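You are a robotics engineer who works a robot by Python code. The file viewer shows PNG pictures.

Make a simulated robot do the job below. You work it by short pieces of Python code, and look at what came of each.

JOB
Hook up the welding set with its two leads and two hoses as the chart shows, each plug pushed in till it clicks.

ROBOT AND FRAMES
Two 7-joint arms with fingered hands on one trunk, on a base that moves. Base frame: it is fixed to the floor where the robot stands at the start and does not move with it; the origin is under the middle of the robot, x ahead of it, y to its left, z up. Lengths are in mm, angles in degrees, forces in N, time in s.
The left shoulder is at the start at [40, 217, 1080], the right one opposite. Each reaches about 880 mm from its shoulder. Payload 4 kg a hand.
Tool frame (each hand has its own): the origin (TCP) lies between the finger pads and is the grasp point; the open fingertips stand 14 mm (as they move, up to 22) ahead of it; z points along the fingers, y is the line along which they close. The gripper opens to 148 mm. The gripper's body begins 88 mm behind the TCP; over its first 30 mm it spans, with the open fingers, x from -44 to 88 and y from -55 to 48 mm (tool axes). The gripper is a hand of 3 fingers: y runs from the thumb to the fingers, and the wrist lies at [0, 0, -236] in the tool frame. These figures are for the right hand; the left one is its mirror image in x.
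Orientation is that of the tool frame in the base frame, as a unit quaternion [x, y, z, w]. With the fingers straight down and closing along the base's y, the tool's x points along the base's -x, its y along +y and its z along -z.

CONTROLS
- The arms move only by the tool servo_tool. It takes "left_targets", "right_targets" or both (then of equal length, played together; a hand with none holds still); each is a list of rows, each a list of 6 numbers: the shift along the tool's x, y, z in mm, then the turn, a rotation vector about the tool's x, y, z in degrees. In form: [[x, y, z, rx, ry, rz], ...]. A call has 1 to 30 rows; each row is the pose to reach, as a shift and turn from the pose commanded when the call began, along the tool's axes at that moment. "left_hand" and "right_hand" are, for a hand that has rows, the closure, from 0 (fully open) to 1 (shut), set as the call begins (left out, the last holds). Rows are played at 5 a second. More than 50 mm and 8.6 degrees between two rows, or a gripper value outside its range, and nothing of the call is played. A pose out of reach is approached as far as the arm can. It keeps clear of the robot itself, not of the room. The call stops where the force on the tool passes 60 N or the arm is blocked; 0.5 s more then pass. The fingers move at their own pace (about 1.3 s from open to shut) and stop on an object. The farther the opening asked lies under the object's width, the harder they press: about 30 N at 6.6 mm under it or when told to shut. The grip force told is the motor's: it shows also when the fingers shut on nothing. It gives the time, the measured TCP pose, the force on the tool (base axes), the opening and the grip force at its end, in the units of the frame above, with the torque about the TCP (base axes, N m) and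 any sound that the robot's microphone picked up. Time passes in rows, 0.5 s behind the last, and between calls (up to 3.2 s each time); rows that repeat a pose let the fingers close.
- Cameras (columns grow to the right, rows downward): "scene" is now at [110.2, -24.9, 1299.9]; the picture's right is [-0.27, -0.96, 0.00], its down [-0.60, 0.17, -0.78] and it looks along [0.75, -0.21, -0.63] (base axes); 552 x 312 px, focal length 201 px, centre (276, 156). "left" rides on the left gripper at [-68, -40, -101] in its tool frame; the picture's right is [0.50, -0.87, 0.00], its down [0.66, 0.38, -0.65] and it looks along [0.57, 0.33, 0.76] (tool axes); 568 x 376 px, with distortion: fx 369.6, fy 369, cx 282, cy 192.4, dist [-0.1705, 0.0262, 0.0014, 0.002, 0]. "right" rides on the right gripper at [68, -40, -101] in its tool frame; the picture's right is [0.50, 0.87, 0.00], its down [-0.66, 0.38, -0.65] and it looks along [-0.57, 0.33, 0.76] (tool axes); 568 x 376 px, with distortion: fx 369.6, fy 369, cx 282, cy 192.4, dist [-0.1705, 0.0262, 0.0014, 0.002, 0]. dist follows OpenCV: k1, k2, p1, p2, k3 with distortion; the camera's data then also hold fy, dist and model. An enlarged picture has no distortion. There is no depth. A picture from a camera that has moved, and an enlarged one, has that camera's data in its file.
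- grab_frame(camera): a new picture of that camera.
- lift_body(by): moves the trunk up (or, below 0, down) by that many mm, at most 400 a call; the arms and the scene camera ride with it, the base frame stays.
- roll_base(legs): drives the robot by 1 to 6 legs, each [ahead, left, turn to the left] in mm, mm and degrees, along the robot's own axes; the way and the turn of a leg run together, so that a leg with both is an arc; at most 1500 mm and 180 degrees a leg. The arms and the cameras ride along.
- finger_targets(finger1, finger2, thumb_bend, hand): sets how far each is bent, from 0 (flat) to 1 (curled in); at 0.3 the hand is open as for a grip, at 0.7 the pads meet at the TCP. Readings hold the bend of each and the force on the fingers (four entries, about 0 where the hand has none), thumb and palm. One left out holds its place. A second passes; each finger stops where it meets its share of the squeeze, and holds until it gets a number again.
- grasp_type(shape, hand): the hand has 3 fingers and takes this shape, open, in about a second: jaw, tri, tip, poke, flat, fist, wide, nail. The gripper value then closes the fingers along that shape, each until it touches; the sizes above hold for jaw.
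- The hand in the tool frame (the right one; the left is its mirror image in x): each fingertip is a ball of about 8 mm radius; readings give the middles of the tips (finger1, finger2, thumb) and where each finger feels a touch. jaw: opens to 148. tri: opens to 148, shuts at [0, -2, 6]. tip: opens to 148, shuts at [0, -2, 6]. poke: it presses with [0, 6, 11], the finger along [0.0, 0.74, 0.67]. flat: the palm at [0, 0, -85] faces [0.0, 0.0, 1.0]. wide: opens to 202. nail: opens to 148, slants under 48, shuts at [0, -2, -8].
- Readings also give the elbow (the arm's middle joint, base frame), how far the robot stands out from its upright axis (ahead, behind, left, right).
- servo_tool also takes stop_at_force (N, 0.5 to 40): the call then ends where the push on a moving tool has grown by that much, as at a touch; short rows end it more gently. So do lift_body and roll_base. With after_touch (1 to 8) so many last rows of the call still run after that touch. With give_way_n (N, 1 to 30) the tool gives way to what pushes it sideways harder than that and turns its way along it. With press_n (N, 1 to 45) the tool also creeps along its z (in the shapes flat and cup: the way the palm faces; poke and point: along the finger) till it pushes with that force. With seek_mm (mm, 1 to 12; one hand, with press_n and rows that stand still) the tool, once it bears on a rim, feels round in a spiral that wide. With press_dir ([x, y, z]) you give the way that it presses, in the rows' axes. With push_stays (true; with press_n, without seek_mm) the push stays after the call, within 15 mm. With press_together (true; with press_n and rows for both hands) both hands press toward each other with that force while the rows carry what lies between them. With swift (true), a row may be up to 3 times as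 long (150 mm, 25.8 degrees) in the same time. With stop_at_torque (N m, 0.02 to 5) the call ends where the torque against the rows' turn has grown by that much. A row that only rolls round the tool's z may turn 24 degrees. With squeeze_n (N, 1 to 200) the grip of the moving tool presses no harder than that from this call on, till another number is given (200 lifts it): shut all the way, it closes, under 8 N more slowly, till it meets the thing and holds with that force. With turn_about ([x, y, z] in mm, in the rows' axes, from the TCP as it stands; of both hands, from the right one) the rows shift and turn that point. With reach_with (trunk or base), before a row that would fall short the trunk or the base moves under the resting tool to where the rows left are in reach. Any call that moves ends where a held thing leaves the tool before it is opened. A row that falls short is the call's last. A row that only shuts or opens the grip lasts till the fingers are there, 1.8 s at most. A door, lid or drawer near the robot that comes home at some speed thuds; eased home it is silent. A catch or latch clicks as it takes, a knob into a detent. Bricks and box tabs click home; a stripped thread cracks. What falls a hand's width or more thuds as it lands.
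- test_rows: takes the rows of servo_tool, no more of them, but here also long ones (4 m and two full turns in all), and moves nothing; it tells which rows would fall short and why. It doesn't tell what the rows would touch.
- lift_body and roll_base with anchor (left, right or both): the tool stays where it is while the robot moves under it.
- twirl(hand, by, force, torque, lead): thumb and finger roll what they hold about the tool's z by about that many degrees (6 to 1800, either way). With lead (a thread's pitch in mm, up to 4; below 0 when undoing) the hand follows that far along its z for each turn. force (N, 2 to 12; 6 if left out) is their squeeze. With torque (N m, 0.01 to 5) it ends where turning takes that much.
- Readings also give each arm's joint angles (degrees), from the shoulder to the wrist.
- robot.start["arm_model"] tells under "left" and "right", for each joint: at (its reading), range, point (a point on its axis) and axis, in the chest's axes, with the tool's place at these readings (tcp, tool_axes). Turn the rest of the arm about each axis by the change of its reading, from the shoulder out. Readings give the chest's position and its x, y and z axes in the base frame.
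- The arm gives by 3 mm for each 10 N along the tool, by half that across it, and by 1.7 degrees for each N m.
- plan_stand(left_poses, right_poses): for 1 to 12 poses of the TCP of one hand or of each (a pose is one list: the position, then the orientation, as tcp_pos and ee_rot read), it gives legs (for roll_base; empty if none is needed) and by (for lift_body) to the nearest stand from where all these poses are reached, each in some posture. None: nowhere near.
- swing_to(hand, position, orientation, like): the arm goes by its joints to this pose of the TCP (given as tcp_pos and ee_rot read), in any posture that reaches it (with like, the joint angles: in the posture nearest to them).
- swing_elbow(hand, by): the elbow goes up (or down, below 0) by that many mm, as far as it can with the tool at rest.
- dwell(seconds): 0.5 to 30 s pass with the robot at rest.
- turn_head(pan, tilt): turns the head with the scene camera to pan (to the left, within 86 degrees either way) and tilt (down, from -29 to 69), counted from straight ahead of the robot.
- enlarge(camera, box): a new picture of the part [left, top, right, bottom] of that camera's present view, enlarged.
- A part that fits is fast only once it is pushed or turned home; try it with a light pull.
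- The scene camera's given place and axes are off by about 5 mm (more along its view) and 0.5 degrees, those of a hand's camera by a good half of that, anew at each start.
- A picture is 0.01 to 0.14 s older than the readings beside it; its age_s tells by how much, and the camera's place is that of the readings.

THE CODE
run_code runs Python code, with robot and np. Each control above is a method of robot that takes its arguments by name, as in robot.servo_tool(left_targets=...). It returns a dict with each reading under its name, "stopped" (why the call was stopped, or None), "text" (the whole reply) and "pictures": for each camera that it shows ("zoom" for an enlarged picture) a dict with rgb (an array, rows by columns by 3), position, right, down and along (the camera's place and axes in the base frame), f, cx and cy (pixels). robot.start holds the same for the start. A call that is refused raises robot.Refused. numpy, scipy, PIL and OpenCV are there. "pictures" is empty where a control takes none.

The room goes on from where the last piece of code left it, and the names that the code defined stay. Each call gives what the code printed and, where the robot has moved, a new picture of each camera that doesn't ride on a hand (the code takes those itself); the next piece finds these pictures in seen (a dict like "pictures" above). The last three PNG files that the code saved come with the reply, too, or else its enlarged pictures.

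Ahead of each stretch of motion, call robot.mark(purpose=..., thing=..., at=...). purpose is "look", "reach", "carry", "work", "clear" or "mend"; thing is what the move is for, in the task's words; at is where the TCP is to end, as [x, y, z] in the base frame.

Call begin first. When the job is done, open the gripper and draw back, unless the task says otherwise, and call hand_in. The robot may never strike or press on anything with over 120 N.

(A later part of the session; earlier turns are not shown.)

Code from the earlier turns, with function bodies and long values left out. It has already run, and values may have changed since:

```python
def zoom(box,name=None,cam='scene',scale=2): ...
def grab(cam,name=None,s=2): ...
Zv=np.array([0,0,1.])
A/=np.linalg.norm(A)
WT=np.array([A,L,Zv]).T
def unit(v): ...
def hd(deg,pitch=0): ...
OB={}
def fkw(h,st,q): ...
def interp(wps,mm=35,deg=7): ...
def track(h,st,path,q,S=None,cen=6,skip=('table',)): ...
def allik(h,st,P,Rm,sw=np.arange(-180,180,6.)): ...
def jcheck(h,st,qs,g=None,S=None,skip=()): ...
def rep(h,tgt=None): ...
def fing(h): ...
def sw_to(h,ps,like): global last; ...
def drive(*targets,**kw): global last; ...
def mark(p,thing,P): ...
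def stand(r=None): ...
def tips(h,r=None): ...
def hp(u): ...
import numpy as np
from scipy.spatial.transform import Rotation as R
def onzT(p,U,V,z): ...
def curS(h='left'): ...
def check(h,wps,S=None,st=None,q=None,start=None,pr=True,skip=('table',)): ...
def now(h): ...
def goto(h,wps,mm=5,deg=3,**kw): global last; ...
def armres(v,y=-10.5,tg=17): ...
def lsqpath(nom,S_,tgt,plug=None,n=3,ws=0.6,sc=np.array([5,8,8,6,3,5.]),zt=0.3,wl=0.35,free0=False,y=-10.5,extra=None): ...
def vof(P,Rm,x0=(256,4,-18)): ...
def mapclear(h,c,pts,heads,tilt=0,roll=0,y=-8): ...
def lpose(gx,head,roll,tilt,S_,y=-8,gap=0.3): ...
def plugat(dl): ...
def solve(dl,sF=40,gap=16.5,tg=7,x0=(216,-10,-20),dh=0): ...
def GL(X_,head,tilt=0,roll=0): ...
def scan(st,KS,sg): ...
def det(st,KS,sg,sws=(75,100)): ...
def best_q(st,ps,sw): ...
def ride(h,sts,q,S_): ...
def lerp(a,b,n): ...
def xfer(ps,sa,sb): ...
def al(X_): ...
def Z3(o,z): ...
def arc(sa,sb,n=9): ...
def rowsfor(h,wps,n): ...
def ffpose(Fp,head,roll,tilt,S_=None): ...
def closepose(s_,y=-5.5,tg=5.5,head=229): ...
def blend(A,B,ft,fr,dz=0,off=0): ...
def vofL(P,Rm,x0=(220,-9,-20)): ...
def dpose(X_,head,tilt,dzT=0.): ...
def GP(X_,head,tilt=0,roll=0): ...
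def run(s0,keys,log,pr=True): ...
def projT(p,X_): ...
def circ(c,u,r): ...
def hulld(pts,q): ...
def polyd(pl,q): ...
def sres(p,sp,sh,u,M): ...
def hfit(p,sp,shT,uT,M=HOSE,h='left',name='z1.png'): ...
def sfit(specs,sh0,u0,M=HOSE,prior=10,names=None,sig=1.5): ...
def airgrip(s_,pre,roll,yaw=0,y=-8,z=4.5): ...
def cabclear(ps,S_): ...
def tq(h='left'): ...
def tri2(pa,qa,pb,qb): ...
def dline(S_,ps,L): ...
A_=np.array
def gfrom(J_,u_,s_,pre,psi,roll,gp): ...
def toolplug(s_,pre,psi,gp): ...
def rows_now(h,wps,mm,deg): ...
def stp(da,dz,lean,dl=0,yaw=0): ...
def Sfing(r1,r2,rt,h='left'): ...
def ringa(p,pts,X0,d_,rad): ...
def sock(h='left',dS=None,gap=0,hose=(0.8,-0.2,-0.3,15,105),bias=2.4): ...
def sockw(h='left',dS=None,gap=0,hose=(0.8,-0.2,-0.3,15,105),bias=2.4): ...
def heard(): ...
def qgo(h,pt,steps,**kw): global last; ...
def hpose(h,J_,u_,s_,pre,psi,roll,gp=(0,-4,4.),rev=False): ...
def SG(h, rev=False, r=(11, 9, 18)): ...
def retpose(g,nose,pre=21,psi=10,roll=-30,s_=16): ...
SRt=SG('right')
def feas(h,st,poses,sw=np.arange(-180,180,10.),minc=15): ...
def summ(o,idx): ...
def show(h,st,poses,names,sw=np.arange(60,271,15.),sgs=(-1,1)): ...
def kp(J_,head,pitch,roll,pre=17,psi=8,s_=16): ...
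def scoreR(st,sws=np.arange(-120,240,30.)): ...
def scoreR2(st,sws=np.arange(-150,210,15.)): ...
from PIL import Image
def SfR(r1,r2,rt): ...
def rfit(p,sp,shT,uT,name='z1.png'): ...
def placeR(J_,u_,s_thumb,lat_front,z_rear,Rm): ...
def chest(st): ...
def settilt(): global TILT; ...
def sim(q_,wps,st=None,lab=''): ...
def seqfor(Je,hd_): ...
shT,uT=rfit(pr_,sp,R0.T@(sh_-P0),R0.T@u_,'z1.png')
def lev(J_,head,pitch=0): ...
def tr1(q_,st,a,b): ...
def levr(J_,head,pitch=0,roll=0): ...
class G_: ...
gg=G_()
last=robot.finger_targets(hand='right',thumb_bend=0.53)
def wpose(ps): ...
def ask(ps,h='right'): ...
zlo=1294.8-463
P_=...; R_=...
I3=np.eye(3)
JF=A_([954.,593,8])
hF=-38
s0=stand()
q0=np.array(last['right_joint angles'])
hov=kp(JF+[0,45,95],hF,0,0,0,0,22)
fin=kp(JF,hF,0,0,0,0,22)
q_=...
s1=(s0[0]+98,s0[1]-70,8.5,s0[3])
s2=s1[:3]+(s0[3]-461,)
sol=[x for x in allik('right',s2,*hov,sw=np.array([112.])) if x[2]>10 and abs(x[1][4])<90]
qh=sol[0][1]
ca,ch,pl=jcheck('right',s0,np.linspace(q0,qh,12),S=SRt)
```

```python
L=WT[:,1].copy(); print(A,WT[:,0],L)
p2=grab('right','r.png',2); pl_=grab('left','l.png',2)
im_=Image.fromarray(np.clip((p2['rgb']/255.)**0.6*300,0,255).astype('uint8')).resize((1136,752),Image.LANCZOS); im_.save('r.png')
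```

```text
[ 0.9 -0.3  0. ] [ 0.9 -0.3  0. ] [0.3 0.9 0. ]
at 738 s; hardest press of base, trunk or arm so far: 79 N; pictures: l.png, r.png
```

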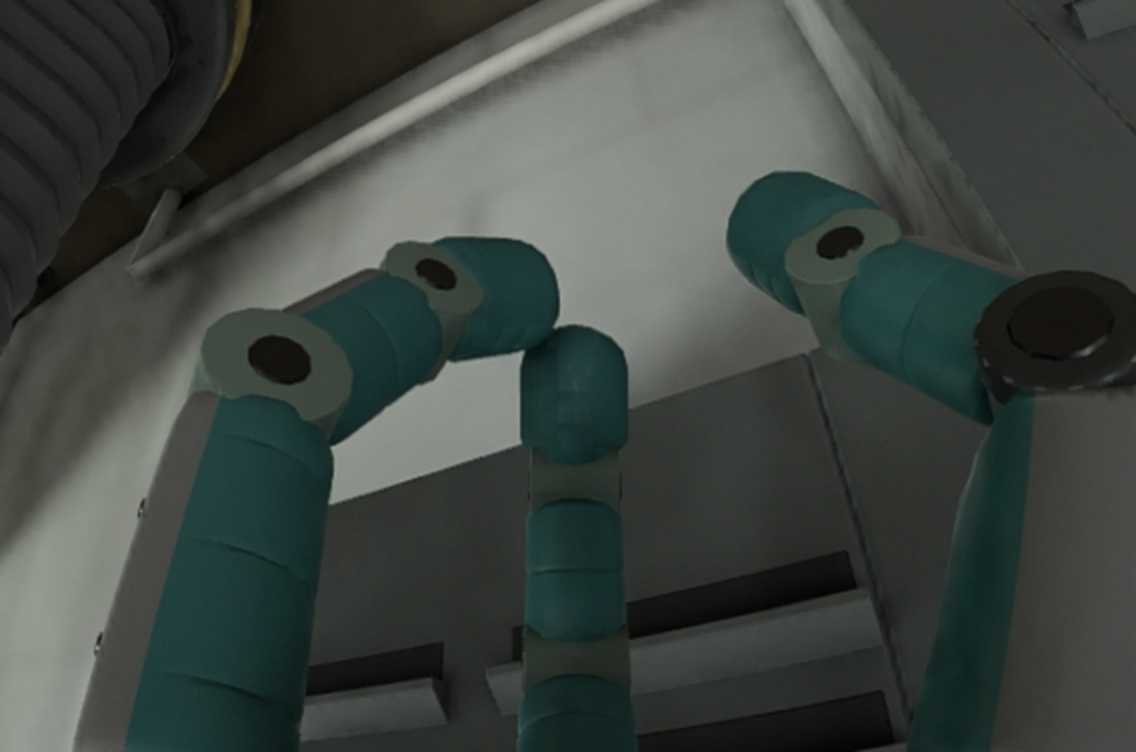

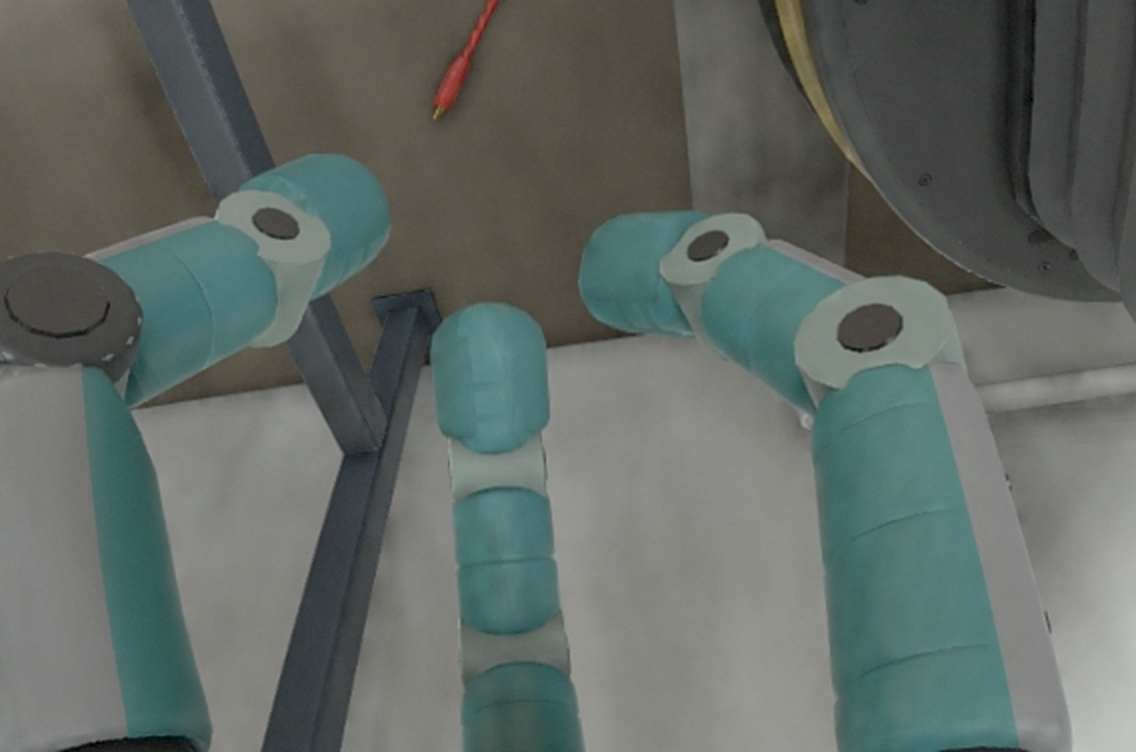

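```python
print(onzT(p2,437,118,8).round(0),onzT(p2,468,55,8).round(0), 'wall',onzT(p2,580,343,0).round(0))
bb=al([*last['robot x, y, heading'][:2],0])
drive((bb[0]+45,bb[1]-8,7.0),(bb[0]+98,bb[1]-70,8.5))
print(last['stopped'],al([*last['robot x, y, heading'][:2],0]), last['trunk travel left (down, up)'])
settilt(); s1=stand(); sts=[s1[:3]+(s1[3]-k,) for k in (0,100,200,300,400,460)]
rd=ride('right',sts,np.array(last['right_joint angles']),SRt); rl=ride('left',sts,np.array(last['left_joint angles']),curS('left')); print(rd); print(rl)
p2=grab('right','r.png',2)
```

```text
[1004.  553.    8.] [953. 595.   8.] wall [1292.  638.    0.]
stand [ 957.4 1079.3    8.6 1297.5] None chest [ 961.4 1079.9 1297.5] [0.0117, 0.0345, 0.9993] []
None [ 958.7 1033.5    0. ] [-464.0, 42.0]
[((72.4, 'table'), (72.4, 'table'), [970.0, 630.0, 571.0]), ((86.9, 'table'), (87.6, 'table'), [970.0, 630.0, 471.0]), ((114.0, 'table'), (153.9, 'table'), [970.0, 630.0, 371.0]), ((136.7, 'table'), (133.9, 'bar'), [970.0, 630.0, 271.0]), ((173.0, 'table'), (99.3, 'bar'), [970.0, 630.0, 171.0]), ((153.5, 'bar'), (100.8, 'bar'), [970.0, 630.0, 111.0])]
[((88.9, 'cab'), (56.3, 'cab'), [1061.0, 1655.0, 935.0]), ((88.9, 'cab'), (56.3, 'cab'), [1061.0, 1655.0, 835.0]), ((88.9, 'cab'), (59.8, 'cab'), [1061.0, 1655.0, 735.0]), ((88.9, 'cab'), (89.0, 'cab'), [1061.0, 1655.0, 635.0]), ((96.0, 'cab'), (96.0, 'cab'), [1061.0, 1655.0, 535.0]), ((112.9, 'cab'), (123.9, 'cab'), [1061.0, 1655.0, 475.0])]
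at 740 s; hardest press of base, trunk or arm so far: 79 N; pictures: scene, r.png
```

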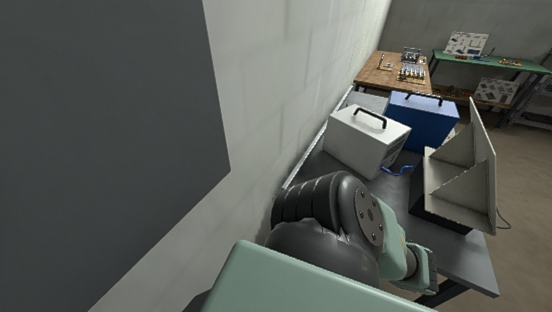

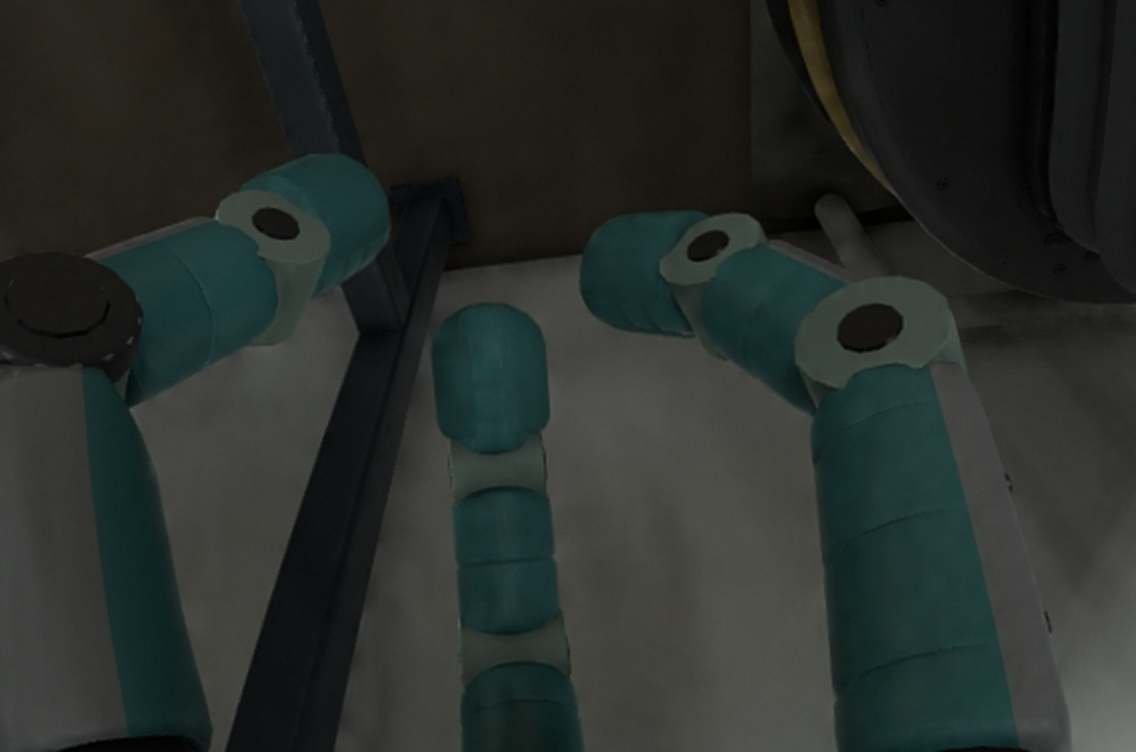

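```python
print('stub',onzT(p2,830,205,0).round(0))
last=robot.lift_body(by=-400); print(last['stopped'],last['trunk travel left (down, up)'])
if not last['stopped']:
    last=robot.lift_body(by=last['trunk travel left (down, up)'][0]); print(last['stopped'],last['trunk travel left (down, up)'])
last=robot.finger_targets(hand='right',finger1=0.66,finger2=0.675,thumb_bend=0.52); rep('right'); fing('right')
settilt(); print(stand())
p2=grab('right','r.png',2)
```

```text
stub [1267.  858.    0.]
None [-64.0, 442.0]
None [0.0, 506.0]
right stop None t 749.0 P [972.4 628.7 105.2] F [ 0.6 -0.3 -0.7] T [ 0. -0.  0.] q [-43.  17.  12.  74.  49. -44. -61.] sw 115 elbow [836. 685. 558.] 
  >> left_mean force: [0.06, 0.08, 0.0]
  >> right_mean force: [0.15, -0.05, -0.25]
  >> hardest press of base, trunk or arm so far: 79 N
  >> stops so far: 2
right tips [[13.0, 7.0, 6.5], [-12.1, 6.3, 5.7], [-0.3, -41.7, 6.3]] bend [0.66, 0.67, 0.52] ff [0.0, 0.1, 0.0, 0.0, 0.1, 0.0] w 35.8 gf 0.0
(np.float64(959.2434518907232), np.float64(1060.9647662171844), np.float64(8.606060997216503), np.float64(833.9))
at 749 s; hardest press of base, trunk or arm so far: 79 N; pictures: scene, r.png
```

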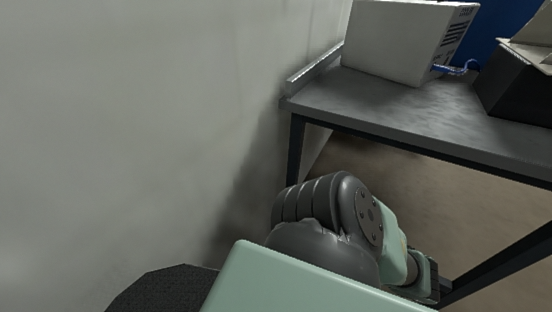

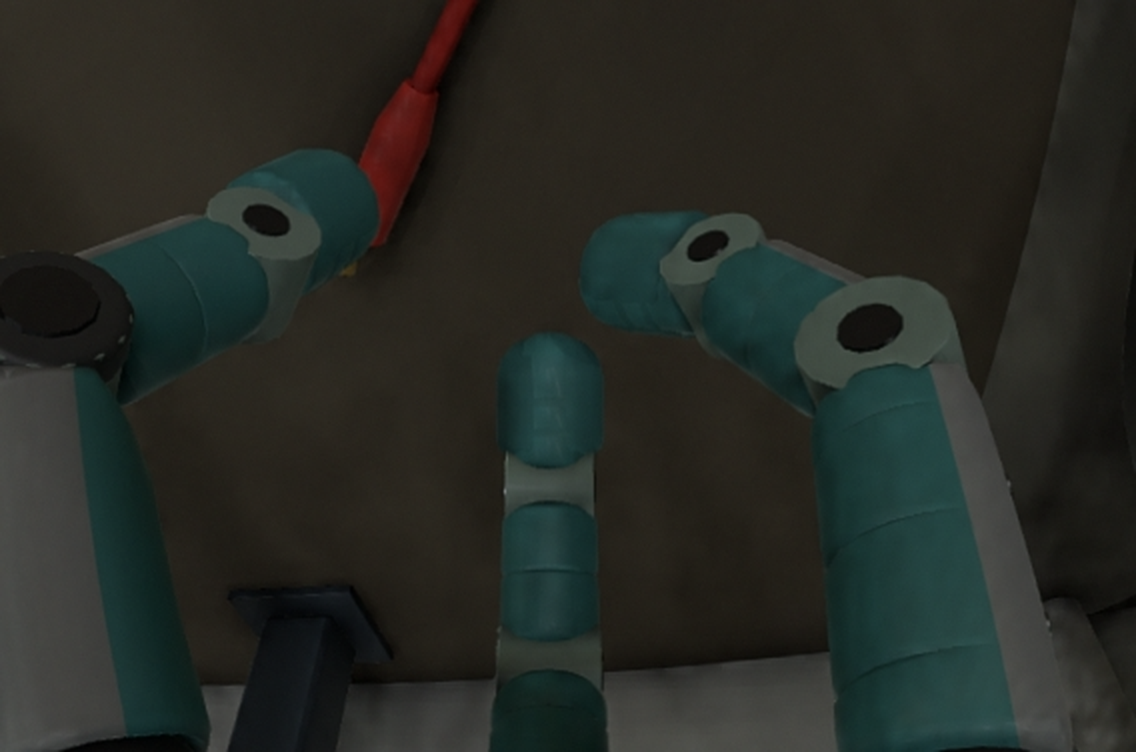

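```python
Jm=onzT(p2,424,89,8); Tm=onzT(p2,347,273,8); print(Jm.round(1),Tm.round(1),np.linalg.norm(Tm-Jm),hp(unit(Tm-Jm)))
JF=Jm.copy(); uF=unit(Tm-Jm); hF=hp(uF)[0]; lF=np.cross(Zv,uF)
def Rtilt(pre,roll): return kp(JF,hF,0,roll,pre,0,22)[1]
def floorpose(pre,roll,s_=22,lat=14.5,zt=8.):
    Rm=Rtilt(pre,roll); tw=np.array(last['right_fingertips'])@Rm.T
    P=JF+uF*(s_-(Rm@A_([0,-12,6.]))@uF)+lF*(lat-tw[1]@lF); P[2]=zt-tw[:,2].min(); return P,Rm
s2=stand(); qn=np.array(last['right_joint angles'])
for dl in (0,-20,-35):
    for pre,roll in ((0,0),(2,-4),(3,-7)):
        st=(s2[0]+3*(dl<0),s2[1]+dl,s2[2],s2[3]); ps=floorpose(pre,roll)
        o=track('right',st,interp([fkw('right',st,qn),ps],12,4),qn,S=SRt,skip=(),cen=0); print(dl,pre,roll,o['q'][-1].round(0),'err',o['err'],o['arm'][:2],o['hand'][:2])
for pre,roll in ((0,0),(3,-7)):
    rows=rows_now('right',[floorpose(pre,roll)],30,5); print(robot.test_rows(right_targets=rows)['text'])
```

```text
[956.8 594.3   8. ] [1010.5  555.     8. ] 66.57673589110588 (323.8, 0.0)
0 0 0 [ -11.   20.   10.    7.  100.  -27. -138.] err 8.3 (74.0, 'bar') (66.5, 'bar')
0 2 -4 [ -18.   19.    5.   22.   77.  -21. -109.] err 0.3 (84.4, 'bar') (84.3, 'bar')
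0 3 -7 [-20.  18.   3.  28.  56. -20. -88.] err 0.1 (96.2, 'bar') (89.2, 'bar')
-20 0 0 [ -18.   19.    7.   22.   85.  -26. -117.] err 0.2 (66.5, 'bar') (66.5, 'bar')
-20 2 -4 [-22.  18.   3.  31.  62. -21. -91.] err 0.1 (84.2, 'bar') (79.9, 'bar')
-20 3 -7 [-23.  16.   6.  35.  44. -23. -77.] err 0.2 (96.2, 'bar') (82.6, 'bar')
-35 0 0 [ -21.   18.    4.   29.   76.  -25. -104.] err 0.1 (66.3, 'bar') (66.5, 'bar')
-35 2 -4 [-24.  16.   4.  36.  53. -23. -82.] err 0.2 (84.2, 'bar') (70.4, 'bar')
-35 3 -7 [-24.  14.   8.  39.  37. -25. -71.] err 0.1 (96.1, 'bar') (70.5, 'bar')
every row is in reach
right fingertips at the last pose, as now bent (base frame): [[1116.0, 256.0, 7.0], [1130.0, 235.0, 7.0], [1083.0, 217.0, 7.0]]
every row is in reach
right fingertips at the last pose, as now bent (base frame): [[1116.0, 256.0, 7.0], [1129.0, 235.0, 9.0], [1083.0, 217.0, 14.0]]
at 749 s; hardest press of base, trunk or arm so far: 79 N; pictures: scene
```

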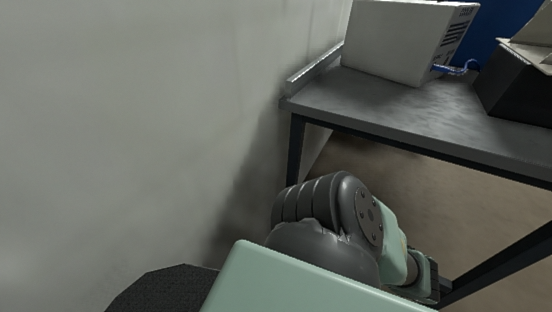

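```python
bb=al([*last['robot x, y, heading'][:2],0]); drive((bb[0]+2,bb[1]-26,8.5)); print(last['stopped'],al([*last['robot x, y, heading'][:2],0]))
settilt()
if not last['stopped']:
    w=[floorpose(1,-2,lat=17,zt=30)]; o=check('right',w,S=SRt,skip=())
    if o['ok']: goto('right',w,mm=10,deg=3)
pr_=zoom([198,60,368,250],'z.png','right',2); print(tips('right'))
```

```text
stand [ 955.  1037.5    8.   835.3] None chest [ 959.  1038.   835.3] [0.0076, 0.0388, 0.9992] []
None [ 960.5 1005.     0. ]
check {'err': 0.1, 'arm': (85.0, 'bar', 12, 4), 'hand': (74.5, 'bar', 25, 3), 'marg': 26} [-28.  18.   5.  45.  55. -30. -79.] sw 113
right stop None t 752.3 P [981.2 591.7  36. ] F [-0.1 -0.8  1.2] T [-0.  0.  0.] q [-28.  18.   6.  45.  54. -30. -78.] sw 113 elbow [915. 664. 510.] 
  >> right joints allow a turn about the tool's z of: [340.0, -300.0]
  >> hardest press of base, trunk or arm so far: 79 N
  >> stops so far: 2
right tips [[13.0, 7.0, 6.5], [-12.1, 6.3, 5.7], [-0.3, -41.7, 6.3]] bend [0.66, 0.67, 0.52] ff [0.1, 0.0, 0.0, 0.0, 0.1, 0.1] w 35.8 gf 0.0
[array([974.8, 604.8,  29. ]), array([994.6, 589.4,  30.2]), array([956.6, 557.8,  31.6])]
at 752 s; hardest press of base, trunk or arm so far: 79 N; pictures: scene, z.png
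```

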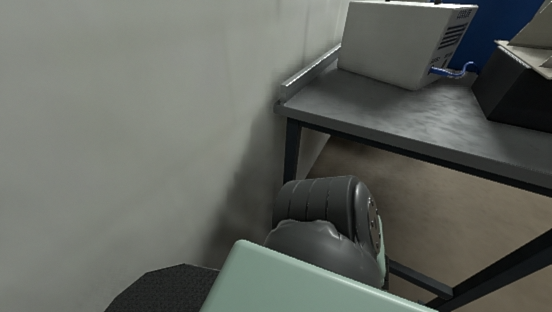

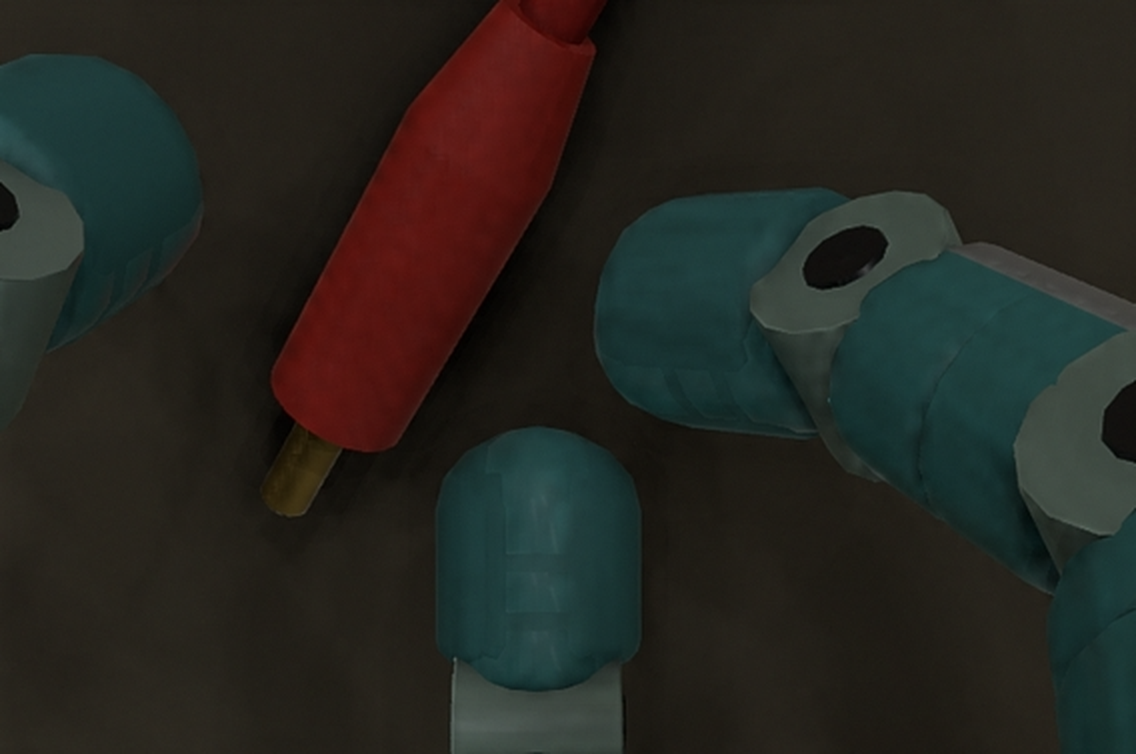

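```python
P0,R0=now('right')
sp=dict(body=[(408,110),(275,372),(551,187),(400,440)],pin=[(296,426),(262,490),(340,450),(307,511)],rear=[(594,45)])
try:
    a_,b_=rfit(pr_,sp,R0.T@(JF+48*uF-P0),R0.T@uF,'z1.png')
except Exception as e:
    print(e); sp['rear']=[(503,-3),(594,45)]; a_,b_=rfit(pr_,sp,R0.T@(JF+48*uF-P0),R0.T@uF,'z1.png')
```

```text
res px [0, -1, 0, 1, 0, 0, -1, 0, 0] sd [0.6, 0.3, 0.9, 0.3, 1.5]
sh [995.1 565.1   9.8] (323.5, 7.5) J [956.8 593.5   3.5] | tool: s 22.2 y -11.1 z 32.4 yaw 0.4 prelean -6.2
at 752 s; hardest press of base, trunk or arm so far: 79 N; pictures: z1.png
```

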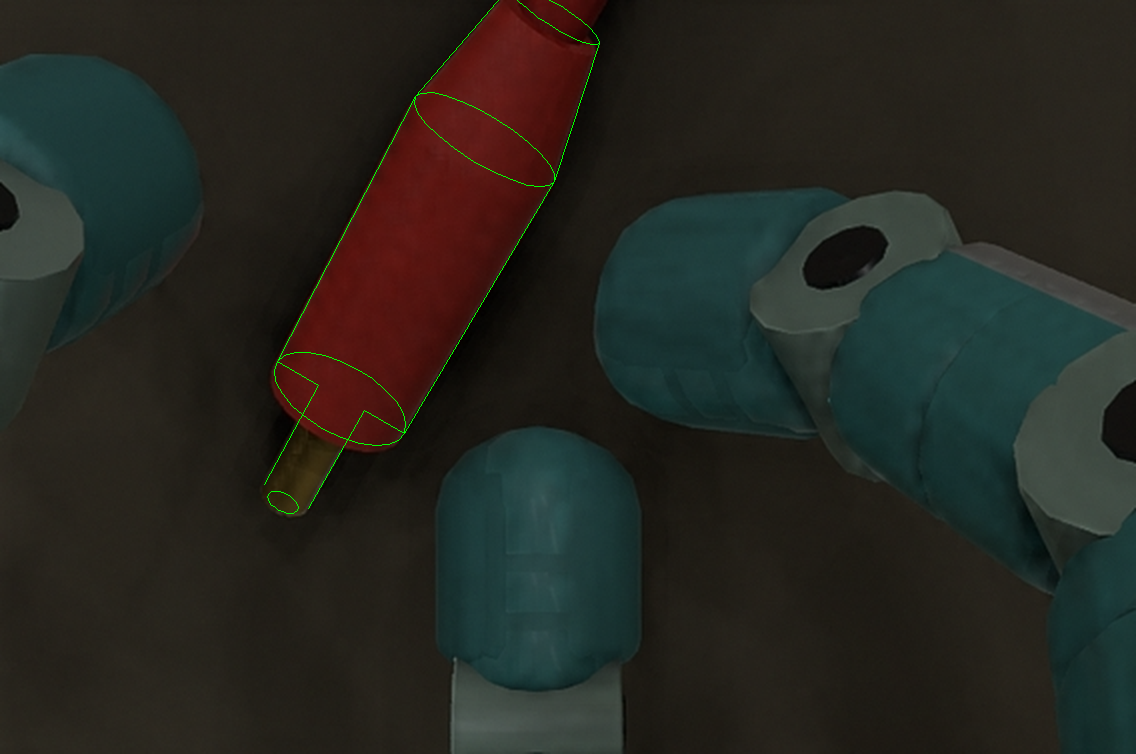

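```python
JF=A_([956.8,593.8,8.]); hF=323.6; uF=hd(hF); lF=np.cross(Zv,uF)
w=[floorpose(0.5,-1,23.5,17,14),floorpose(0.5,-1,23.5,15.5,7.2)]; settilt(); o=check('right',w,S=SRt,skip=())
if o['ok']:
    rows=rows_now('right',[w[0]],5,2); r2=rows_now('right',[w[1]],50,9)[-1]
    rows+= [list(map(float,np.array(rows[-1])+(np.array(r2)-np.array(rows[-1]))*k/4)) for k in (1,2,3,4)]
    last=robot.servo_tool(right_targets=rows,stop_at_force=2.5); rep('right'); fing('right')
print(tips('right')); pr_=zoom([198,60,368,250],'z.png','right',2)
```

```text
check {'err': 0.2, 'arm': (70.1, 'bar', 12, 2), 'hand': (70.1, 'bar', 31, 2), 'marg': 20} [ -18.   18.    5.   22.   80.  -24. -112.] sw 110
right stop None t 754.4 P [982.5 589.   16. ] F [ 0.2 -0.8  0.7] T [ 0. -0. -0.] q [ -20.   18.    5.   27.   71.  -24. -102.] sw 110 elbow [964. 674. 496.] 
  >> right_touch: [-, [-7.5, 10.6, 15.0], -]
  >> right hand out of reach, approached as far as the arm can: row 8 (row 8: the arm is stretched; short by 5.0 mm and 0.0 degrees)
  >> right joints allow a turn about the tool's z of: [340.0, -320.0]
  >> hardest press of base, trunk or arm so far: 79 N
  >> stops so far: 2
right tips [[13.0, 7.0, 6.5], [-11.7, 6.7, 5.3], [-0.3, -41.7, 6.3]] bend [0.66, 0.67, 0.52] ff [0.1, 1.1, 0.0, 0.0, 0.1, 0.1] w 35.8 gf 0.2
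[array([976.1, 602.2,   9.2]), array([995.9, 587.3,  10.5]), array([958. , 555.1,  11.2])]
at 754 s; hardest press of base, trunk or arm so far: 79 N; pictures: scene, z.png
```

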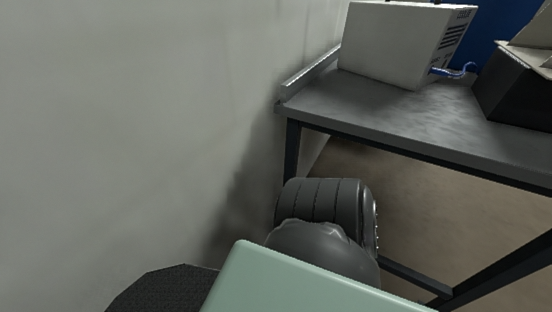

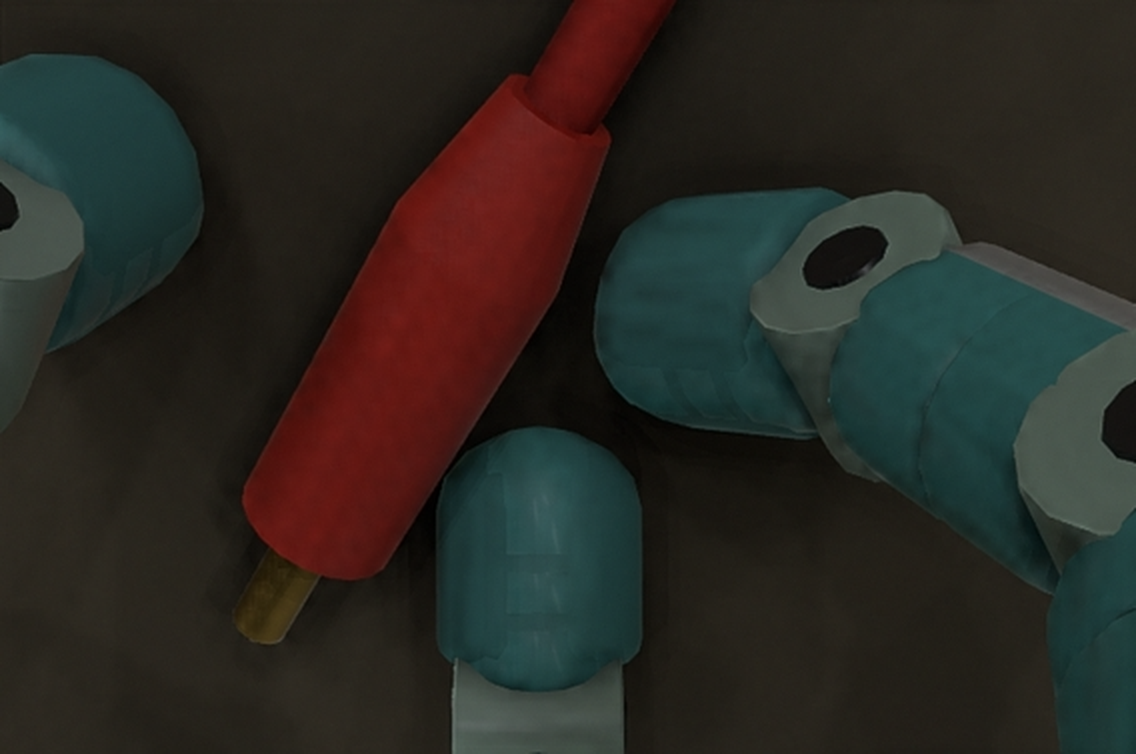

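```python
last=robot.finger_targets(hand='right',thumb_bend=0.8); rep('right'); fing('right')
pr_=zoom([198,60,368,250],'z.png','right',2)
```

```text
right stop None t 755.7 P [980.7 588.3  17.7] F [-0.6  0.2  8.3] T [ 0.1  0.  -0. ] q [ -20.   18.    5.   27.   71.  -25. -102.] sw 111 elbow [963. 672. 495.] 
  >> left_mean force: [0.0, 0.04, -0.24]
  >> right_mean force: [-0.56, -0.44, 4.3]
  >> right_touch: [[12.7, 5.6, 8.0], [-10.5, 6.2, 8.8], [0.1, -9.7, 8.0]]
  >> right hand out of reach, approached as far as the arm can: row 4 (row 4: the arm is stretched; short by 5.0 mm and 0.0 degrees)
  >> hardest press of base, trunk or arm so far: 79 N
  >> stops so far: 2
right tips [[14.4, 9.7, 7.3], [-11.5, 10.5, 6.6], [0.5, -14.5, 8.3]] bend [0.65, 0.65, 0.68] ff [10.5, 13.4, 0.1, 0.1, 22.0, 0.0] w 13.7 gf 22.5
at 756 s; hardest press of base, trunk or arm so far: 79 N; pictures: scene, z.png
```

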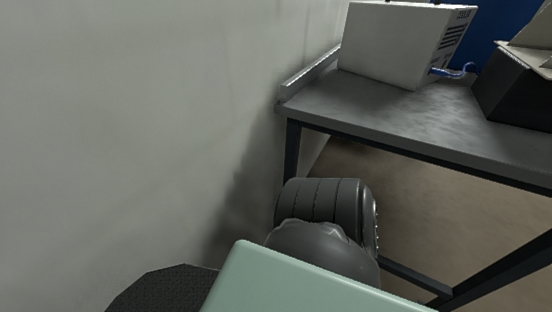

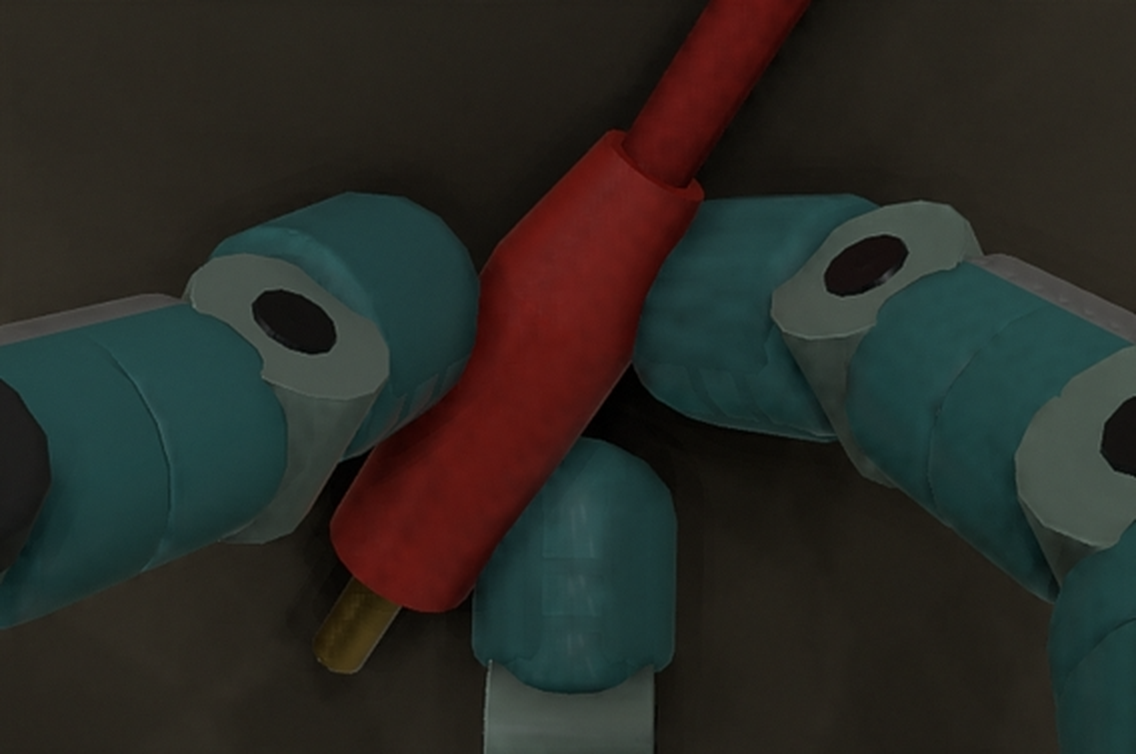

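```python
P0,R0=now('right')
sp=dict(body=[(483,270),(352,485),(630,365),(520,520)],pin=[(352,580),(314,645),(399,608),(362,665)],rear=[(615,130),(703,192)])
shT,uT=rfit(pr_,sp,shT,uT,'z1.png'); gg.sh,gg.u=shT,uT
def hold(J_,head,pitch,roll=0,sh=None,u=None):
    "hand pose for a plug held at (sh,u) in the tool frame"
    sh=shT if sh is None else sh; u=uT if u is None else u; u_=hd(head,pitch)
    zt=unit(A_([0,0,1.])-u*u[2]); Ft=np.c_[u,np.cross(zt,u),zt]
    zw=-hd(head,pitch+90); zw=R.from_rotvec(u_*np.radians(roll)).apply(zw); Rm=np.c_[u_,np.cross(zw,u_),zw]@Ft.T
    return A_(J_,float)-Rm@(sh-48*u),Rm
settilt(); s2=stand(); qn=np.array(last['right_joint angles'])
wl=[hold((958,598,35),-36,4),hold((972,620,105),-28,18),hold((990,635,185),-18,33)]
q1=sim(qn,wl,s2,'low')
s3=(s2[0]+3.5,s2[1]+19,s2[2],s2[3]+500)
print(ride('right',[s2,s2[:3]+(s2[3]+250,),s3],q1,SRt))
wl2=[hold((1030,655,780),-10,45),hold((1070,650,930),-5,58),hold((1100,650,1080),0,68)]
q2=sim(q1,wl2,s3,'high')
o=track('right',s3,interp([fkw('right',s3,q1)]+wl2,12,4),q1,S=SRt,skip=(),cen=0); print(o['arm'],o['hand'])
```

```text
res px [0, 0, 0, -1, 0, 0, -1, 1, 0, 0] sd [0.6, 0.2, 0.8, 0.3, 1.1]
sh [999.7 570.6   9.5] (322.4, 7.2) J [962.  599.7   3.5] | tool: s 22.9 y -1.1 z 11.5 yaw 1.6 prelean -6.7
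low
    [-29, 21, 4, 45, 65, -35, -84] m33 e0 c72 j6min28
    [-47, 14, 12, 80, 38, -33, -69] m19 e0 c85 j6min32
    [-60, 9, 15, 98, 27, -19, -77] m6 e0 c168 j6min19
[((183.8, 'table'), (101.0, 'bar'), [1004.0, 632.0, 208.0]), ((125.4, 'table'), (134.1, 'table'), [1004.0, 632.0, 458.0]), ((114.7, 'cab2'), (86.9, 'table'), [1007.0, 651.0, 708.0])]
high
    [-62, -7, 35, 112, 77, -32, -134] m4 e0 c114 j6min17
    [-62, -16, 57, 130, 102, -56, -136] m4 e0 c114 j6min35
    [-63, -13, 79, 141, 127, -69, -126] m3 e7 c114 j6min57
(114.7, 'cab2', 0, 0) (83.8, 'table', 18, 1)
at 756 s; hardest press of base, trunk or arm so far: 79 N; pictures: z1.png
```

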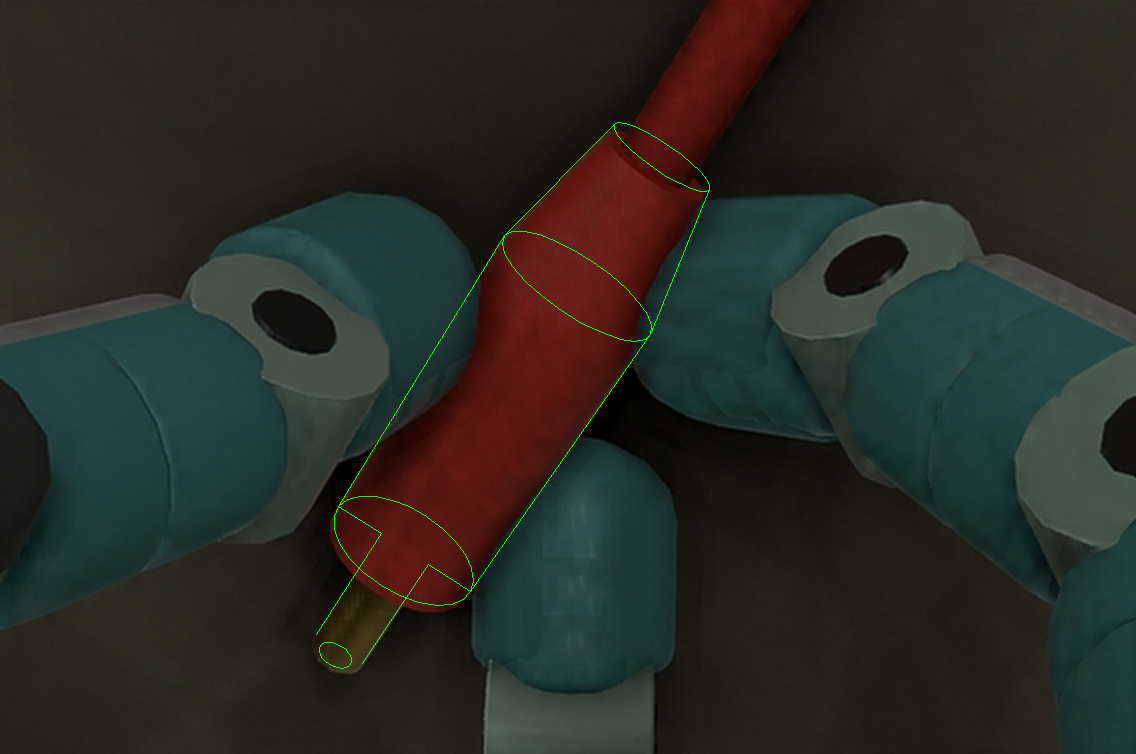

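```python
wl=[hold((962,600,32),-37,8),hold((975,620,95),-30,18)]
q1=sim(qn,wl,s2,'low')
for J_,head,pitch in (((1110,635,420),-10,60),((1140,640,450),-5,62)):
    tg=hold(J_,head,pitch)
    for s,q_,m in allik('right',s2,*tg,sw=np.arange(60,200,12.)):
        if m>10 and abs(q_[0])<70 and q_[5]<60 and abs(q_[6])<150:
            ca,ch,pl=jcheck('right',s2,np.linspace(q1,q_,8),g=gg,S=SRt)
            rd=ride('right',[s2[:3]+(s2[3]+k,) for k in (100,200,300,400,500)],q_,SRt)
            print(J_,s,q_.round(0),int(m),ca[:2],ch[:2],min(x[0] for x in rd),min(x[1] for x in rd)); 
            if s in (96,120,132): print(pl.round(0).astype(int).tolist())
```

```text
low
    [-30, 19, 5, 47, 61, -30, -83] m34 e0 c76 j6min26
    [-45, 13, 13, 77, 38, -32, -70] m21 e0 c94 j6min30
at 756 s; hardest press of base, trunk or arm so far: 79 N; pictures: none, as the robot has not moved
```

```python
for J_,head,pitch in (((1110,635,420),-10,60),((1140,640,450),-5,62),((1170,620,400),-15,55),((1170,620,350),-15,50)):
    tg=hold(J_,head,pitch); print(J_)
    for s,q_,m in allik('right',s2,*tg,sw=np.arange(-180,180,20.)):
        if m>4 and abs(q_[0])<70:
            ca,ch,pl=jcheck('right',s2,np.linspace(q1,q_,8),g=gg,S=SRt)
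            rd=ride('right',[s2[:3]+(s2[3]+k,) for k in (100,200,300,400,500)],q_,SRt)
            print('  ',s,q_.round(0).astype(int).tolist(),int(m),ca[:2],ch[:2],min(x[0] for x in rd),min(x[1] for x in rd))
```

```text
(1110, 635, 420)
   -140.0 [-49, 76, -62, 133, -39, -105, 75] 10 (-65.3, 'table') (64.0, 'bar') (-41.7, 'table') (66.9, 'table')
   -120.0 [13, 73, -135, 133, -19, -133, 98] 10 (-31.3, 'table') (80.9, 'bar') (-60.6, 'table') (66.9, 'table')
(1140, 640, 450)
   -140.0 [-22, 83, -91, 137, -38, -110, 78] 6 (-72.7, 'table') (80.9, 'bar') (-31.9, 'table') (69.1, 'table')
   80.0 [-55, -13, 55, 137, 89, -56, -122] 6 (153.8, 'bar') (80.9, 'bar') (98.2, 'table') (69.1, 'table')
   80.0 [-55, -13, 55, 137, -121, 56, 29] 6 (153.8, 'bar') (49.1, 'bar') (98.2, 'table') (69.1, 'table')
(1170, 620, 400)
   -160.0 [-2, 82, -98, 135, -21, -102, 78] 8 (-68.5, 'table') (75.4, 'wall') (-41.6, 'table') (56.1, 'table')
   -160.0 [-2, 82, -98, 135, 96, 102, -166] 6 (-68.5, 'table') (-20.0, 'wall') (-41.6, 'table') (56.1, 'table')
   -20.0 [21, -14, 124, 135, 109, -156, -106] 7 (63.5, 'legB') (3.2, 'legB') (94.7, 'cab2') (56.0, 'table')
   -20.0 [21, -14, 124, 135, 154, 156, -60] 7 (63.5, 'legB') (-16.2, 'legB') (94.7, 'cab2') (56.0, 'table')
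   60.0 [-42, -13, 54, 135, 66, -65, -101] 8 (153.8, 'bar') (80.9, 'bar') (105.5, 'table') (56.2, 'table')
   60.0 [-42, -13, 54, 135, -149, 65, 43] 8 (153.8, 'bar') (28.4, 'wall') (105.6, 'table') (56.2, 'table')
   80.0 [-54, -2, 40, 135, 51, -49, -87] 8 (153.8, 'bar') (80.9, 'bar') (105.5, 'table') (56.2, 'table')
   80.0 [-54, -2, 40, 135, -155, 49, 68] 8 (153.8, 'bar') (48.8, 'bar') (105.6, 'table') (56.2, 'table')
(1170, 620, 350)
   -180.0 [-42, 74, -47, 128, -23, -80, 60] 15 (-48.8, 'table') (60.6, 'bar') (-51.9, 'table') (52.9, 'table')
   -180.0 [-42, 74, -47, 128, 111, 80, -166] 6 (-48.8, 'table') (16.6, 'wall') (-51.9, 'table') (53.0, 'table')
   -160.0 [22, 76, -122, 128, -15, -98, 81] 15 (-41.4, 'table') (50.1, 'wall') (-51.9, 'table') (52.9, 'table')
   -160.0 [22, 76, -122, 128, 105, 98, -159] 13 (-41.4, 'table') (-34.7, 'wall') (-51.9, 'table') (52.9, 'table')
   -40.0 [32, -8, 135, 128, 91, -156, -127] 7 (32.0, 'wall') (-27.9, 'legB') (32.0, 'wall') (52.9, 'table')
   -40.0 [32, -8, 135, 128, 136, 156, -82] 7 (32.0, 'wall') (-28.7, 'legB') (32.0, 'wall') (52.8, 'table')
   -20.0 [20, -18, 119, 128, 85, -135, -126] 5 (73.1, 'legB') (-8.8, 'legB') (98.1, 'cab2') (52.9, 'table')
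   40.0 [-28, -19, 64, 128, 68, -79, -110] 4 (153.8, 'bar') (80.9, 'bar') (103.0, 'table') (53.0, 'table')
   40.0 [-28, -19, 64, 128, -156, 79, 25] 4 (153.8, 'bar') (2.3, 'wall') (103.0, 'table') (53.0, 'table')
   60.0 [-42, -10, 48, 128, 59, -62, -99] 12 (153.8, 'bar') (80.9, 'bar') (103.0, 'table') (53.0, 'table')
   60.0 [-42, -10, 48, 128, -155, 62, 47] 9 (153.8, 'bar') (30.6, 'wall') (103.0, 'table') (53.0, 'table')
   80.0 [-52, 2, 34, 128, 44, -48, -82] 14 (153.8, 'bar') (80.9, 'bar') (103.0, 'table') (53.0, 'table')
   100.0 [-59, 15, 23, 128, 22, -39, -55] 6 (145.0, 'table') (69.6, 'bar') (100.8, 'table') (53.0, 'table')
at 756 s; hardest press of base, trunk or arm so far: 79 N; pictures: none, as the robot has not moved
```

```python
settilt(); o=check('right',wl,S=SRt,skip=())
mark('mend','red hose (lift it from the floor)',(1150,635,850))
if o['ok']: goto('right',wl,mm=9,deg=3)
pr_=zoom([198,60,368,250],'z.png','right',2)
```

```text
check {'err': 0.1, 'arm': (77.8, 'bar', 12, 0), 'hand': (68.2, 'bar', 25, 1), 'marg': 21} [-45.  13.  12.  77.  37. -32. -68.] sw 120
right stop None t 758.7 P [992.5 608.8 109.2] F [ 1.2 -0.3 -0.7] T [-0. -0.  0.] q [-45.  14.  12.  75.  41. -29. -72.] sw 121 elbow [821. 672. 561.] 
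  >> right_touch: [[13.1, 4.4, 8.5], [-11.5, 5.0, 7.2], [0.6, -11.4, 8.1]]
  >> right joints allow a turn about the tool's z of: [60.0, -290.0]
  >> hardest press of base, trunk or arm so far: 79 N
  >> stops so far: 2
right tips [[13.5, 8.7, 6.8], [-11.8, 9.9, 7.0], [0.5, -14.5, 8.3]] bend [0.65, 0.66, 0.68] ff [8.9, 11.2, 0.0, 0.0, 20.6, 0.0] w 13.7 gf 20.2
at 759 s; hardest press of base, trunk or arm so far: 79 N; pictures: scene, z.png
```

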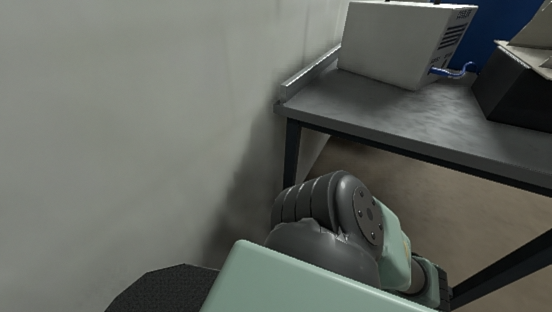

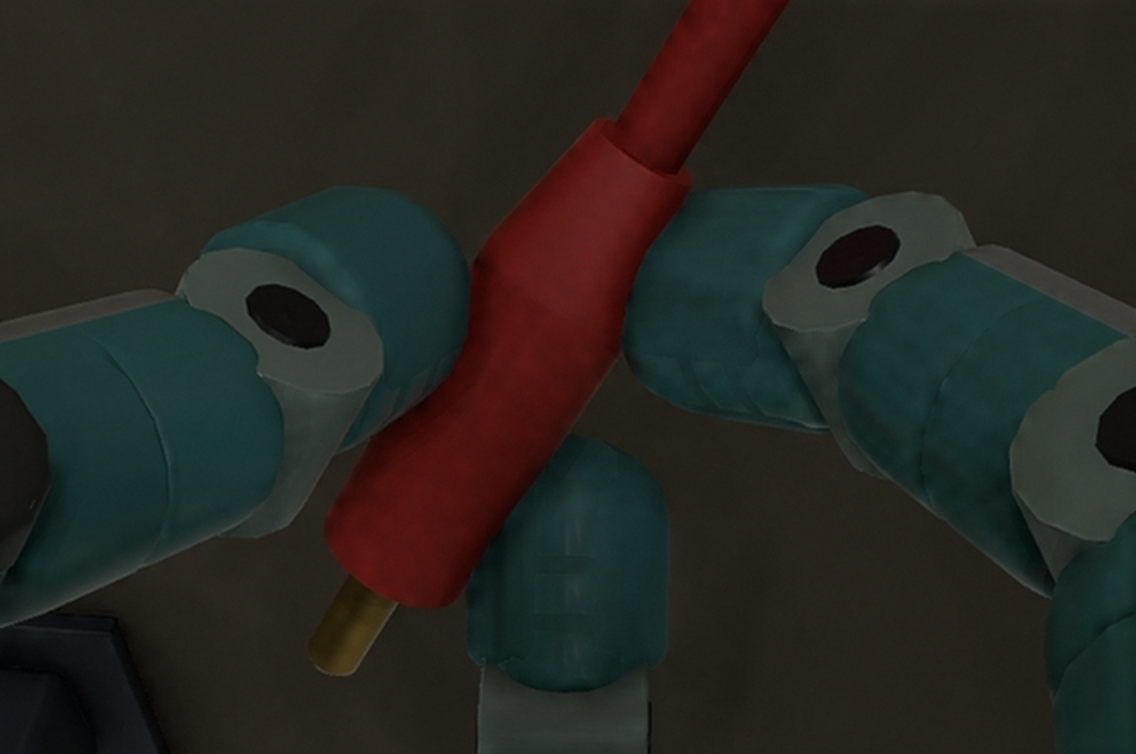

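```python
wl=[hold((1050,635,200),-22,33),hold((1140,635,325),-15,48)]
settilt(); o=check('right',wl,S=SRt,skip=())
sol=[x for x in allik('right',stand(),*wl[-1],sw=np.array([82.])) if x[1][5]<0 and abs(x[1][0])<70]; print([x[1].round(0) for x in sol])
print(robot.test_rows(right_targets=rows_now('right',wl,14,3))['text'])
```

```text
check {'err': 0.3, 'arm': (156.5, 'bar', 12, 0), 'hand': (79.3, 'bar', 18, 0), 'marg': 7} [-59.   7.  24. 126.  28. -37. -69.] sw 101
[array([-51.,  -6.,  36., 126.,  49., -48., -94.])]
every row is in reach
right fingertips at the last pose, as now bent (base frame): [[1290.0, 238.0, 334.0], [1307.0, 229.0, 351.0], [1287.0, 212.0, 343.0]]
at 759 s; hardest press of base, trunk or arm so far: 79 N; pictures: scene
```

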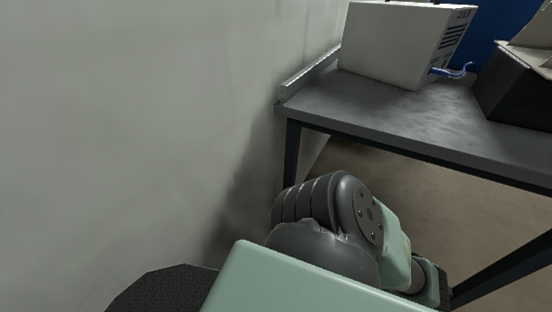

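```python
goto('right',wl,mm=12,deg=3,stop_at_force=4); print(last['stopped'],heard())
settilt(); s2=stand(); print(ride('right',[s2[:3]+(s2[3]+k,) for k in (100,200,300,400,500)],np.array(last['right_joint angles']),SRt))
pr_=zoom([198,60,368,250],'z.png','right',2)
```

```text
right stop None t 770.8 P [1146.8  632.2  350.3] F [-0.5 -0.4 -0.1] T [ 0. -0. -0.] q [-60.   8.  23. 125.  27. -36. -68.] sw 104 elbow [748. 696. 623.] 
  >> right_touch: [[12.6, 3.5, 8.0], [-10.5, 4.8, 6.5], [-0.1, -10.5, 8.1]]
  >> right joints allow a turn about the tool's z of: [50.0, -160.0]
  >> hardest press of base, trunk or arm so far: 79 N
  >> stops so far: 2
right tips [[13.5, 8.7, 6.8], [-11.1, 10.1, 6.5], [-0.5, -15.8, 7.6]] bend [0.65, 0.66, 0.68] ff [8.9, 11.4, 0.0, 0.0, 20.7, 0.0] w 13.6 gf 20.8
None []
[((148.3, 'table'), (127.8, 'wall'), [1145.0, 633.0, 450.0]), ((118.7, 'table'), (118.7, 'table'), [1145.0, 633.0, 550.0]), ((115.1, 'table'), (97.0, 'table'), [1145.0, 633.0, 650.0]), ((122.2, 'cab2'), (66.5, 'table'), [1145.0, 633.0, 750.0]), ((120.5, 'cab2'), (98.2, 'table'), [1145.0, 633.0, 850.0])]
at 771 s; hardest press of base, trunk or arm so far: 79 N; pictures: scene, z.png
```

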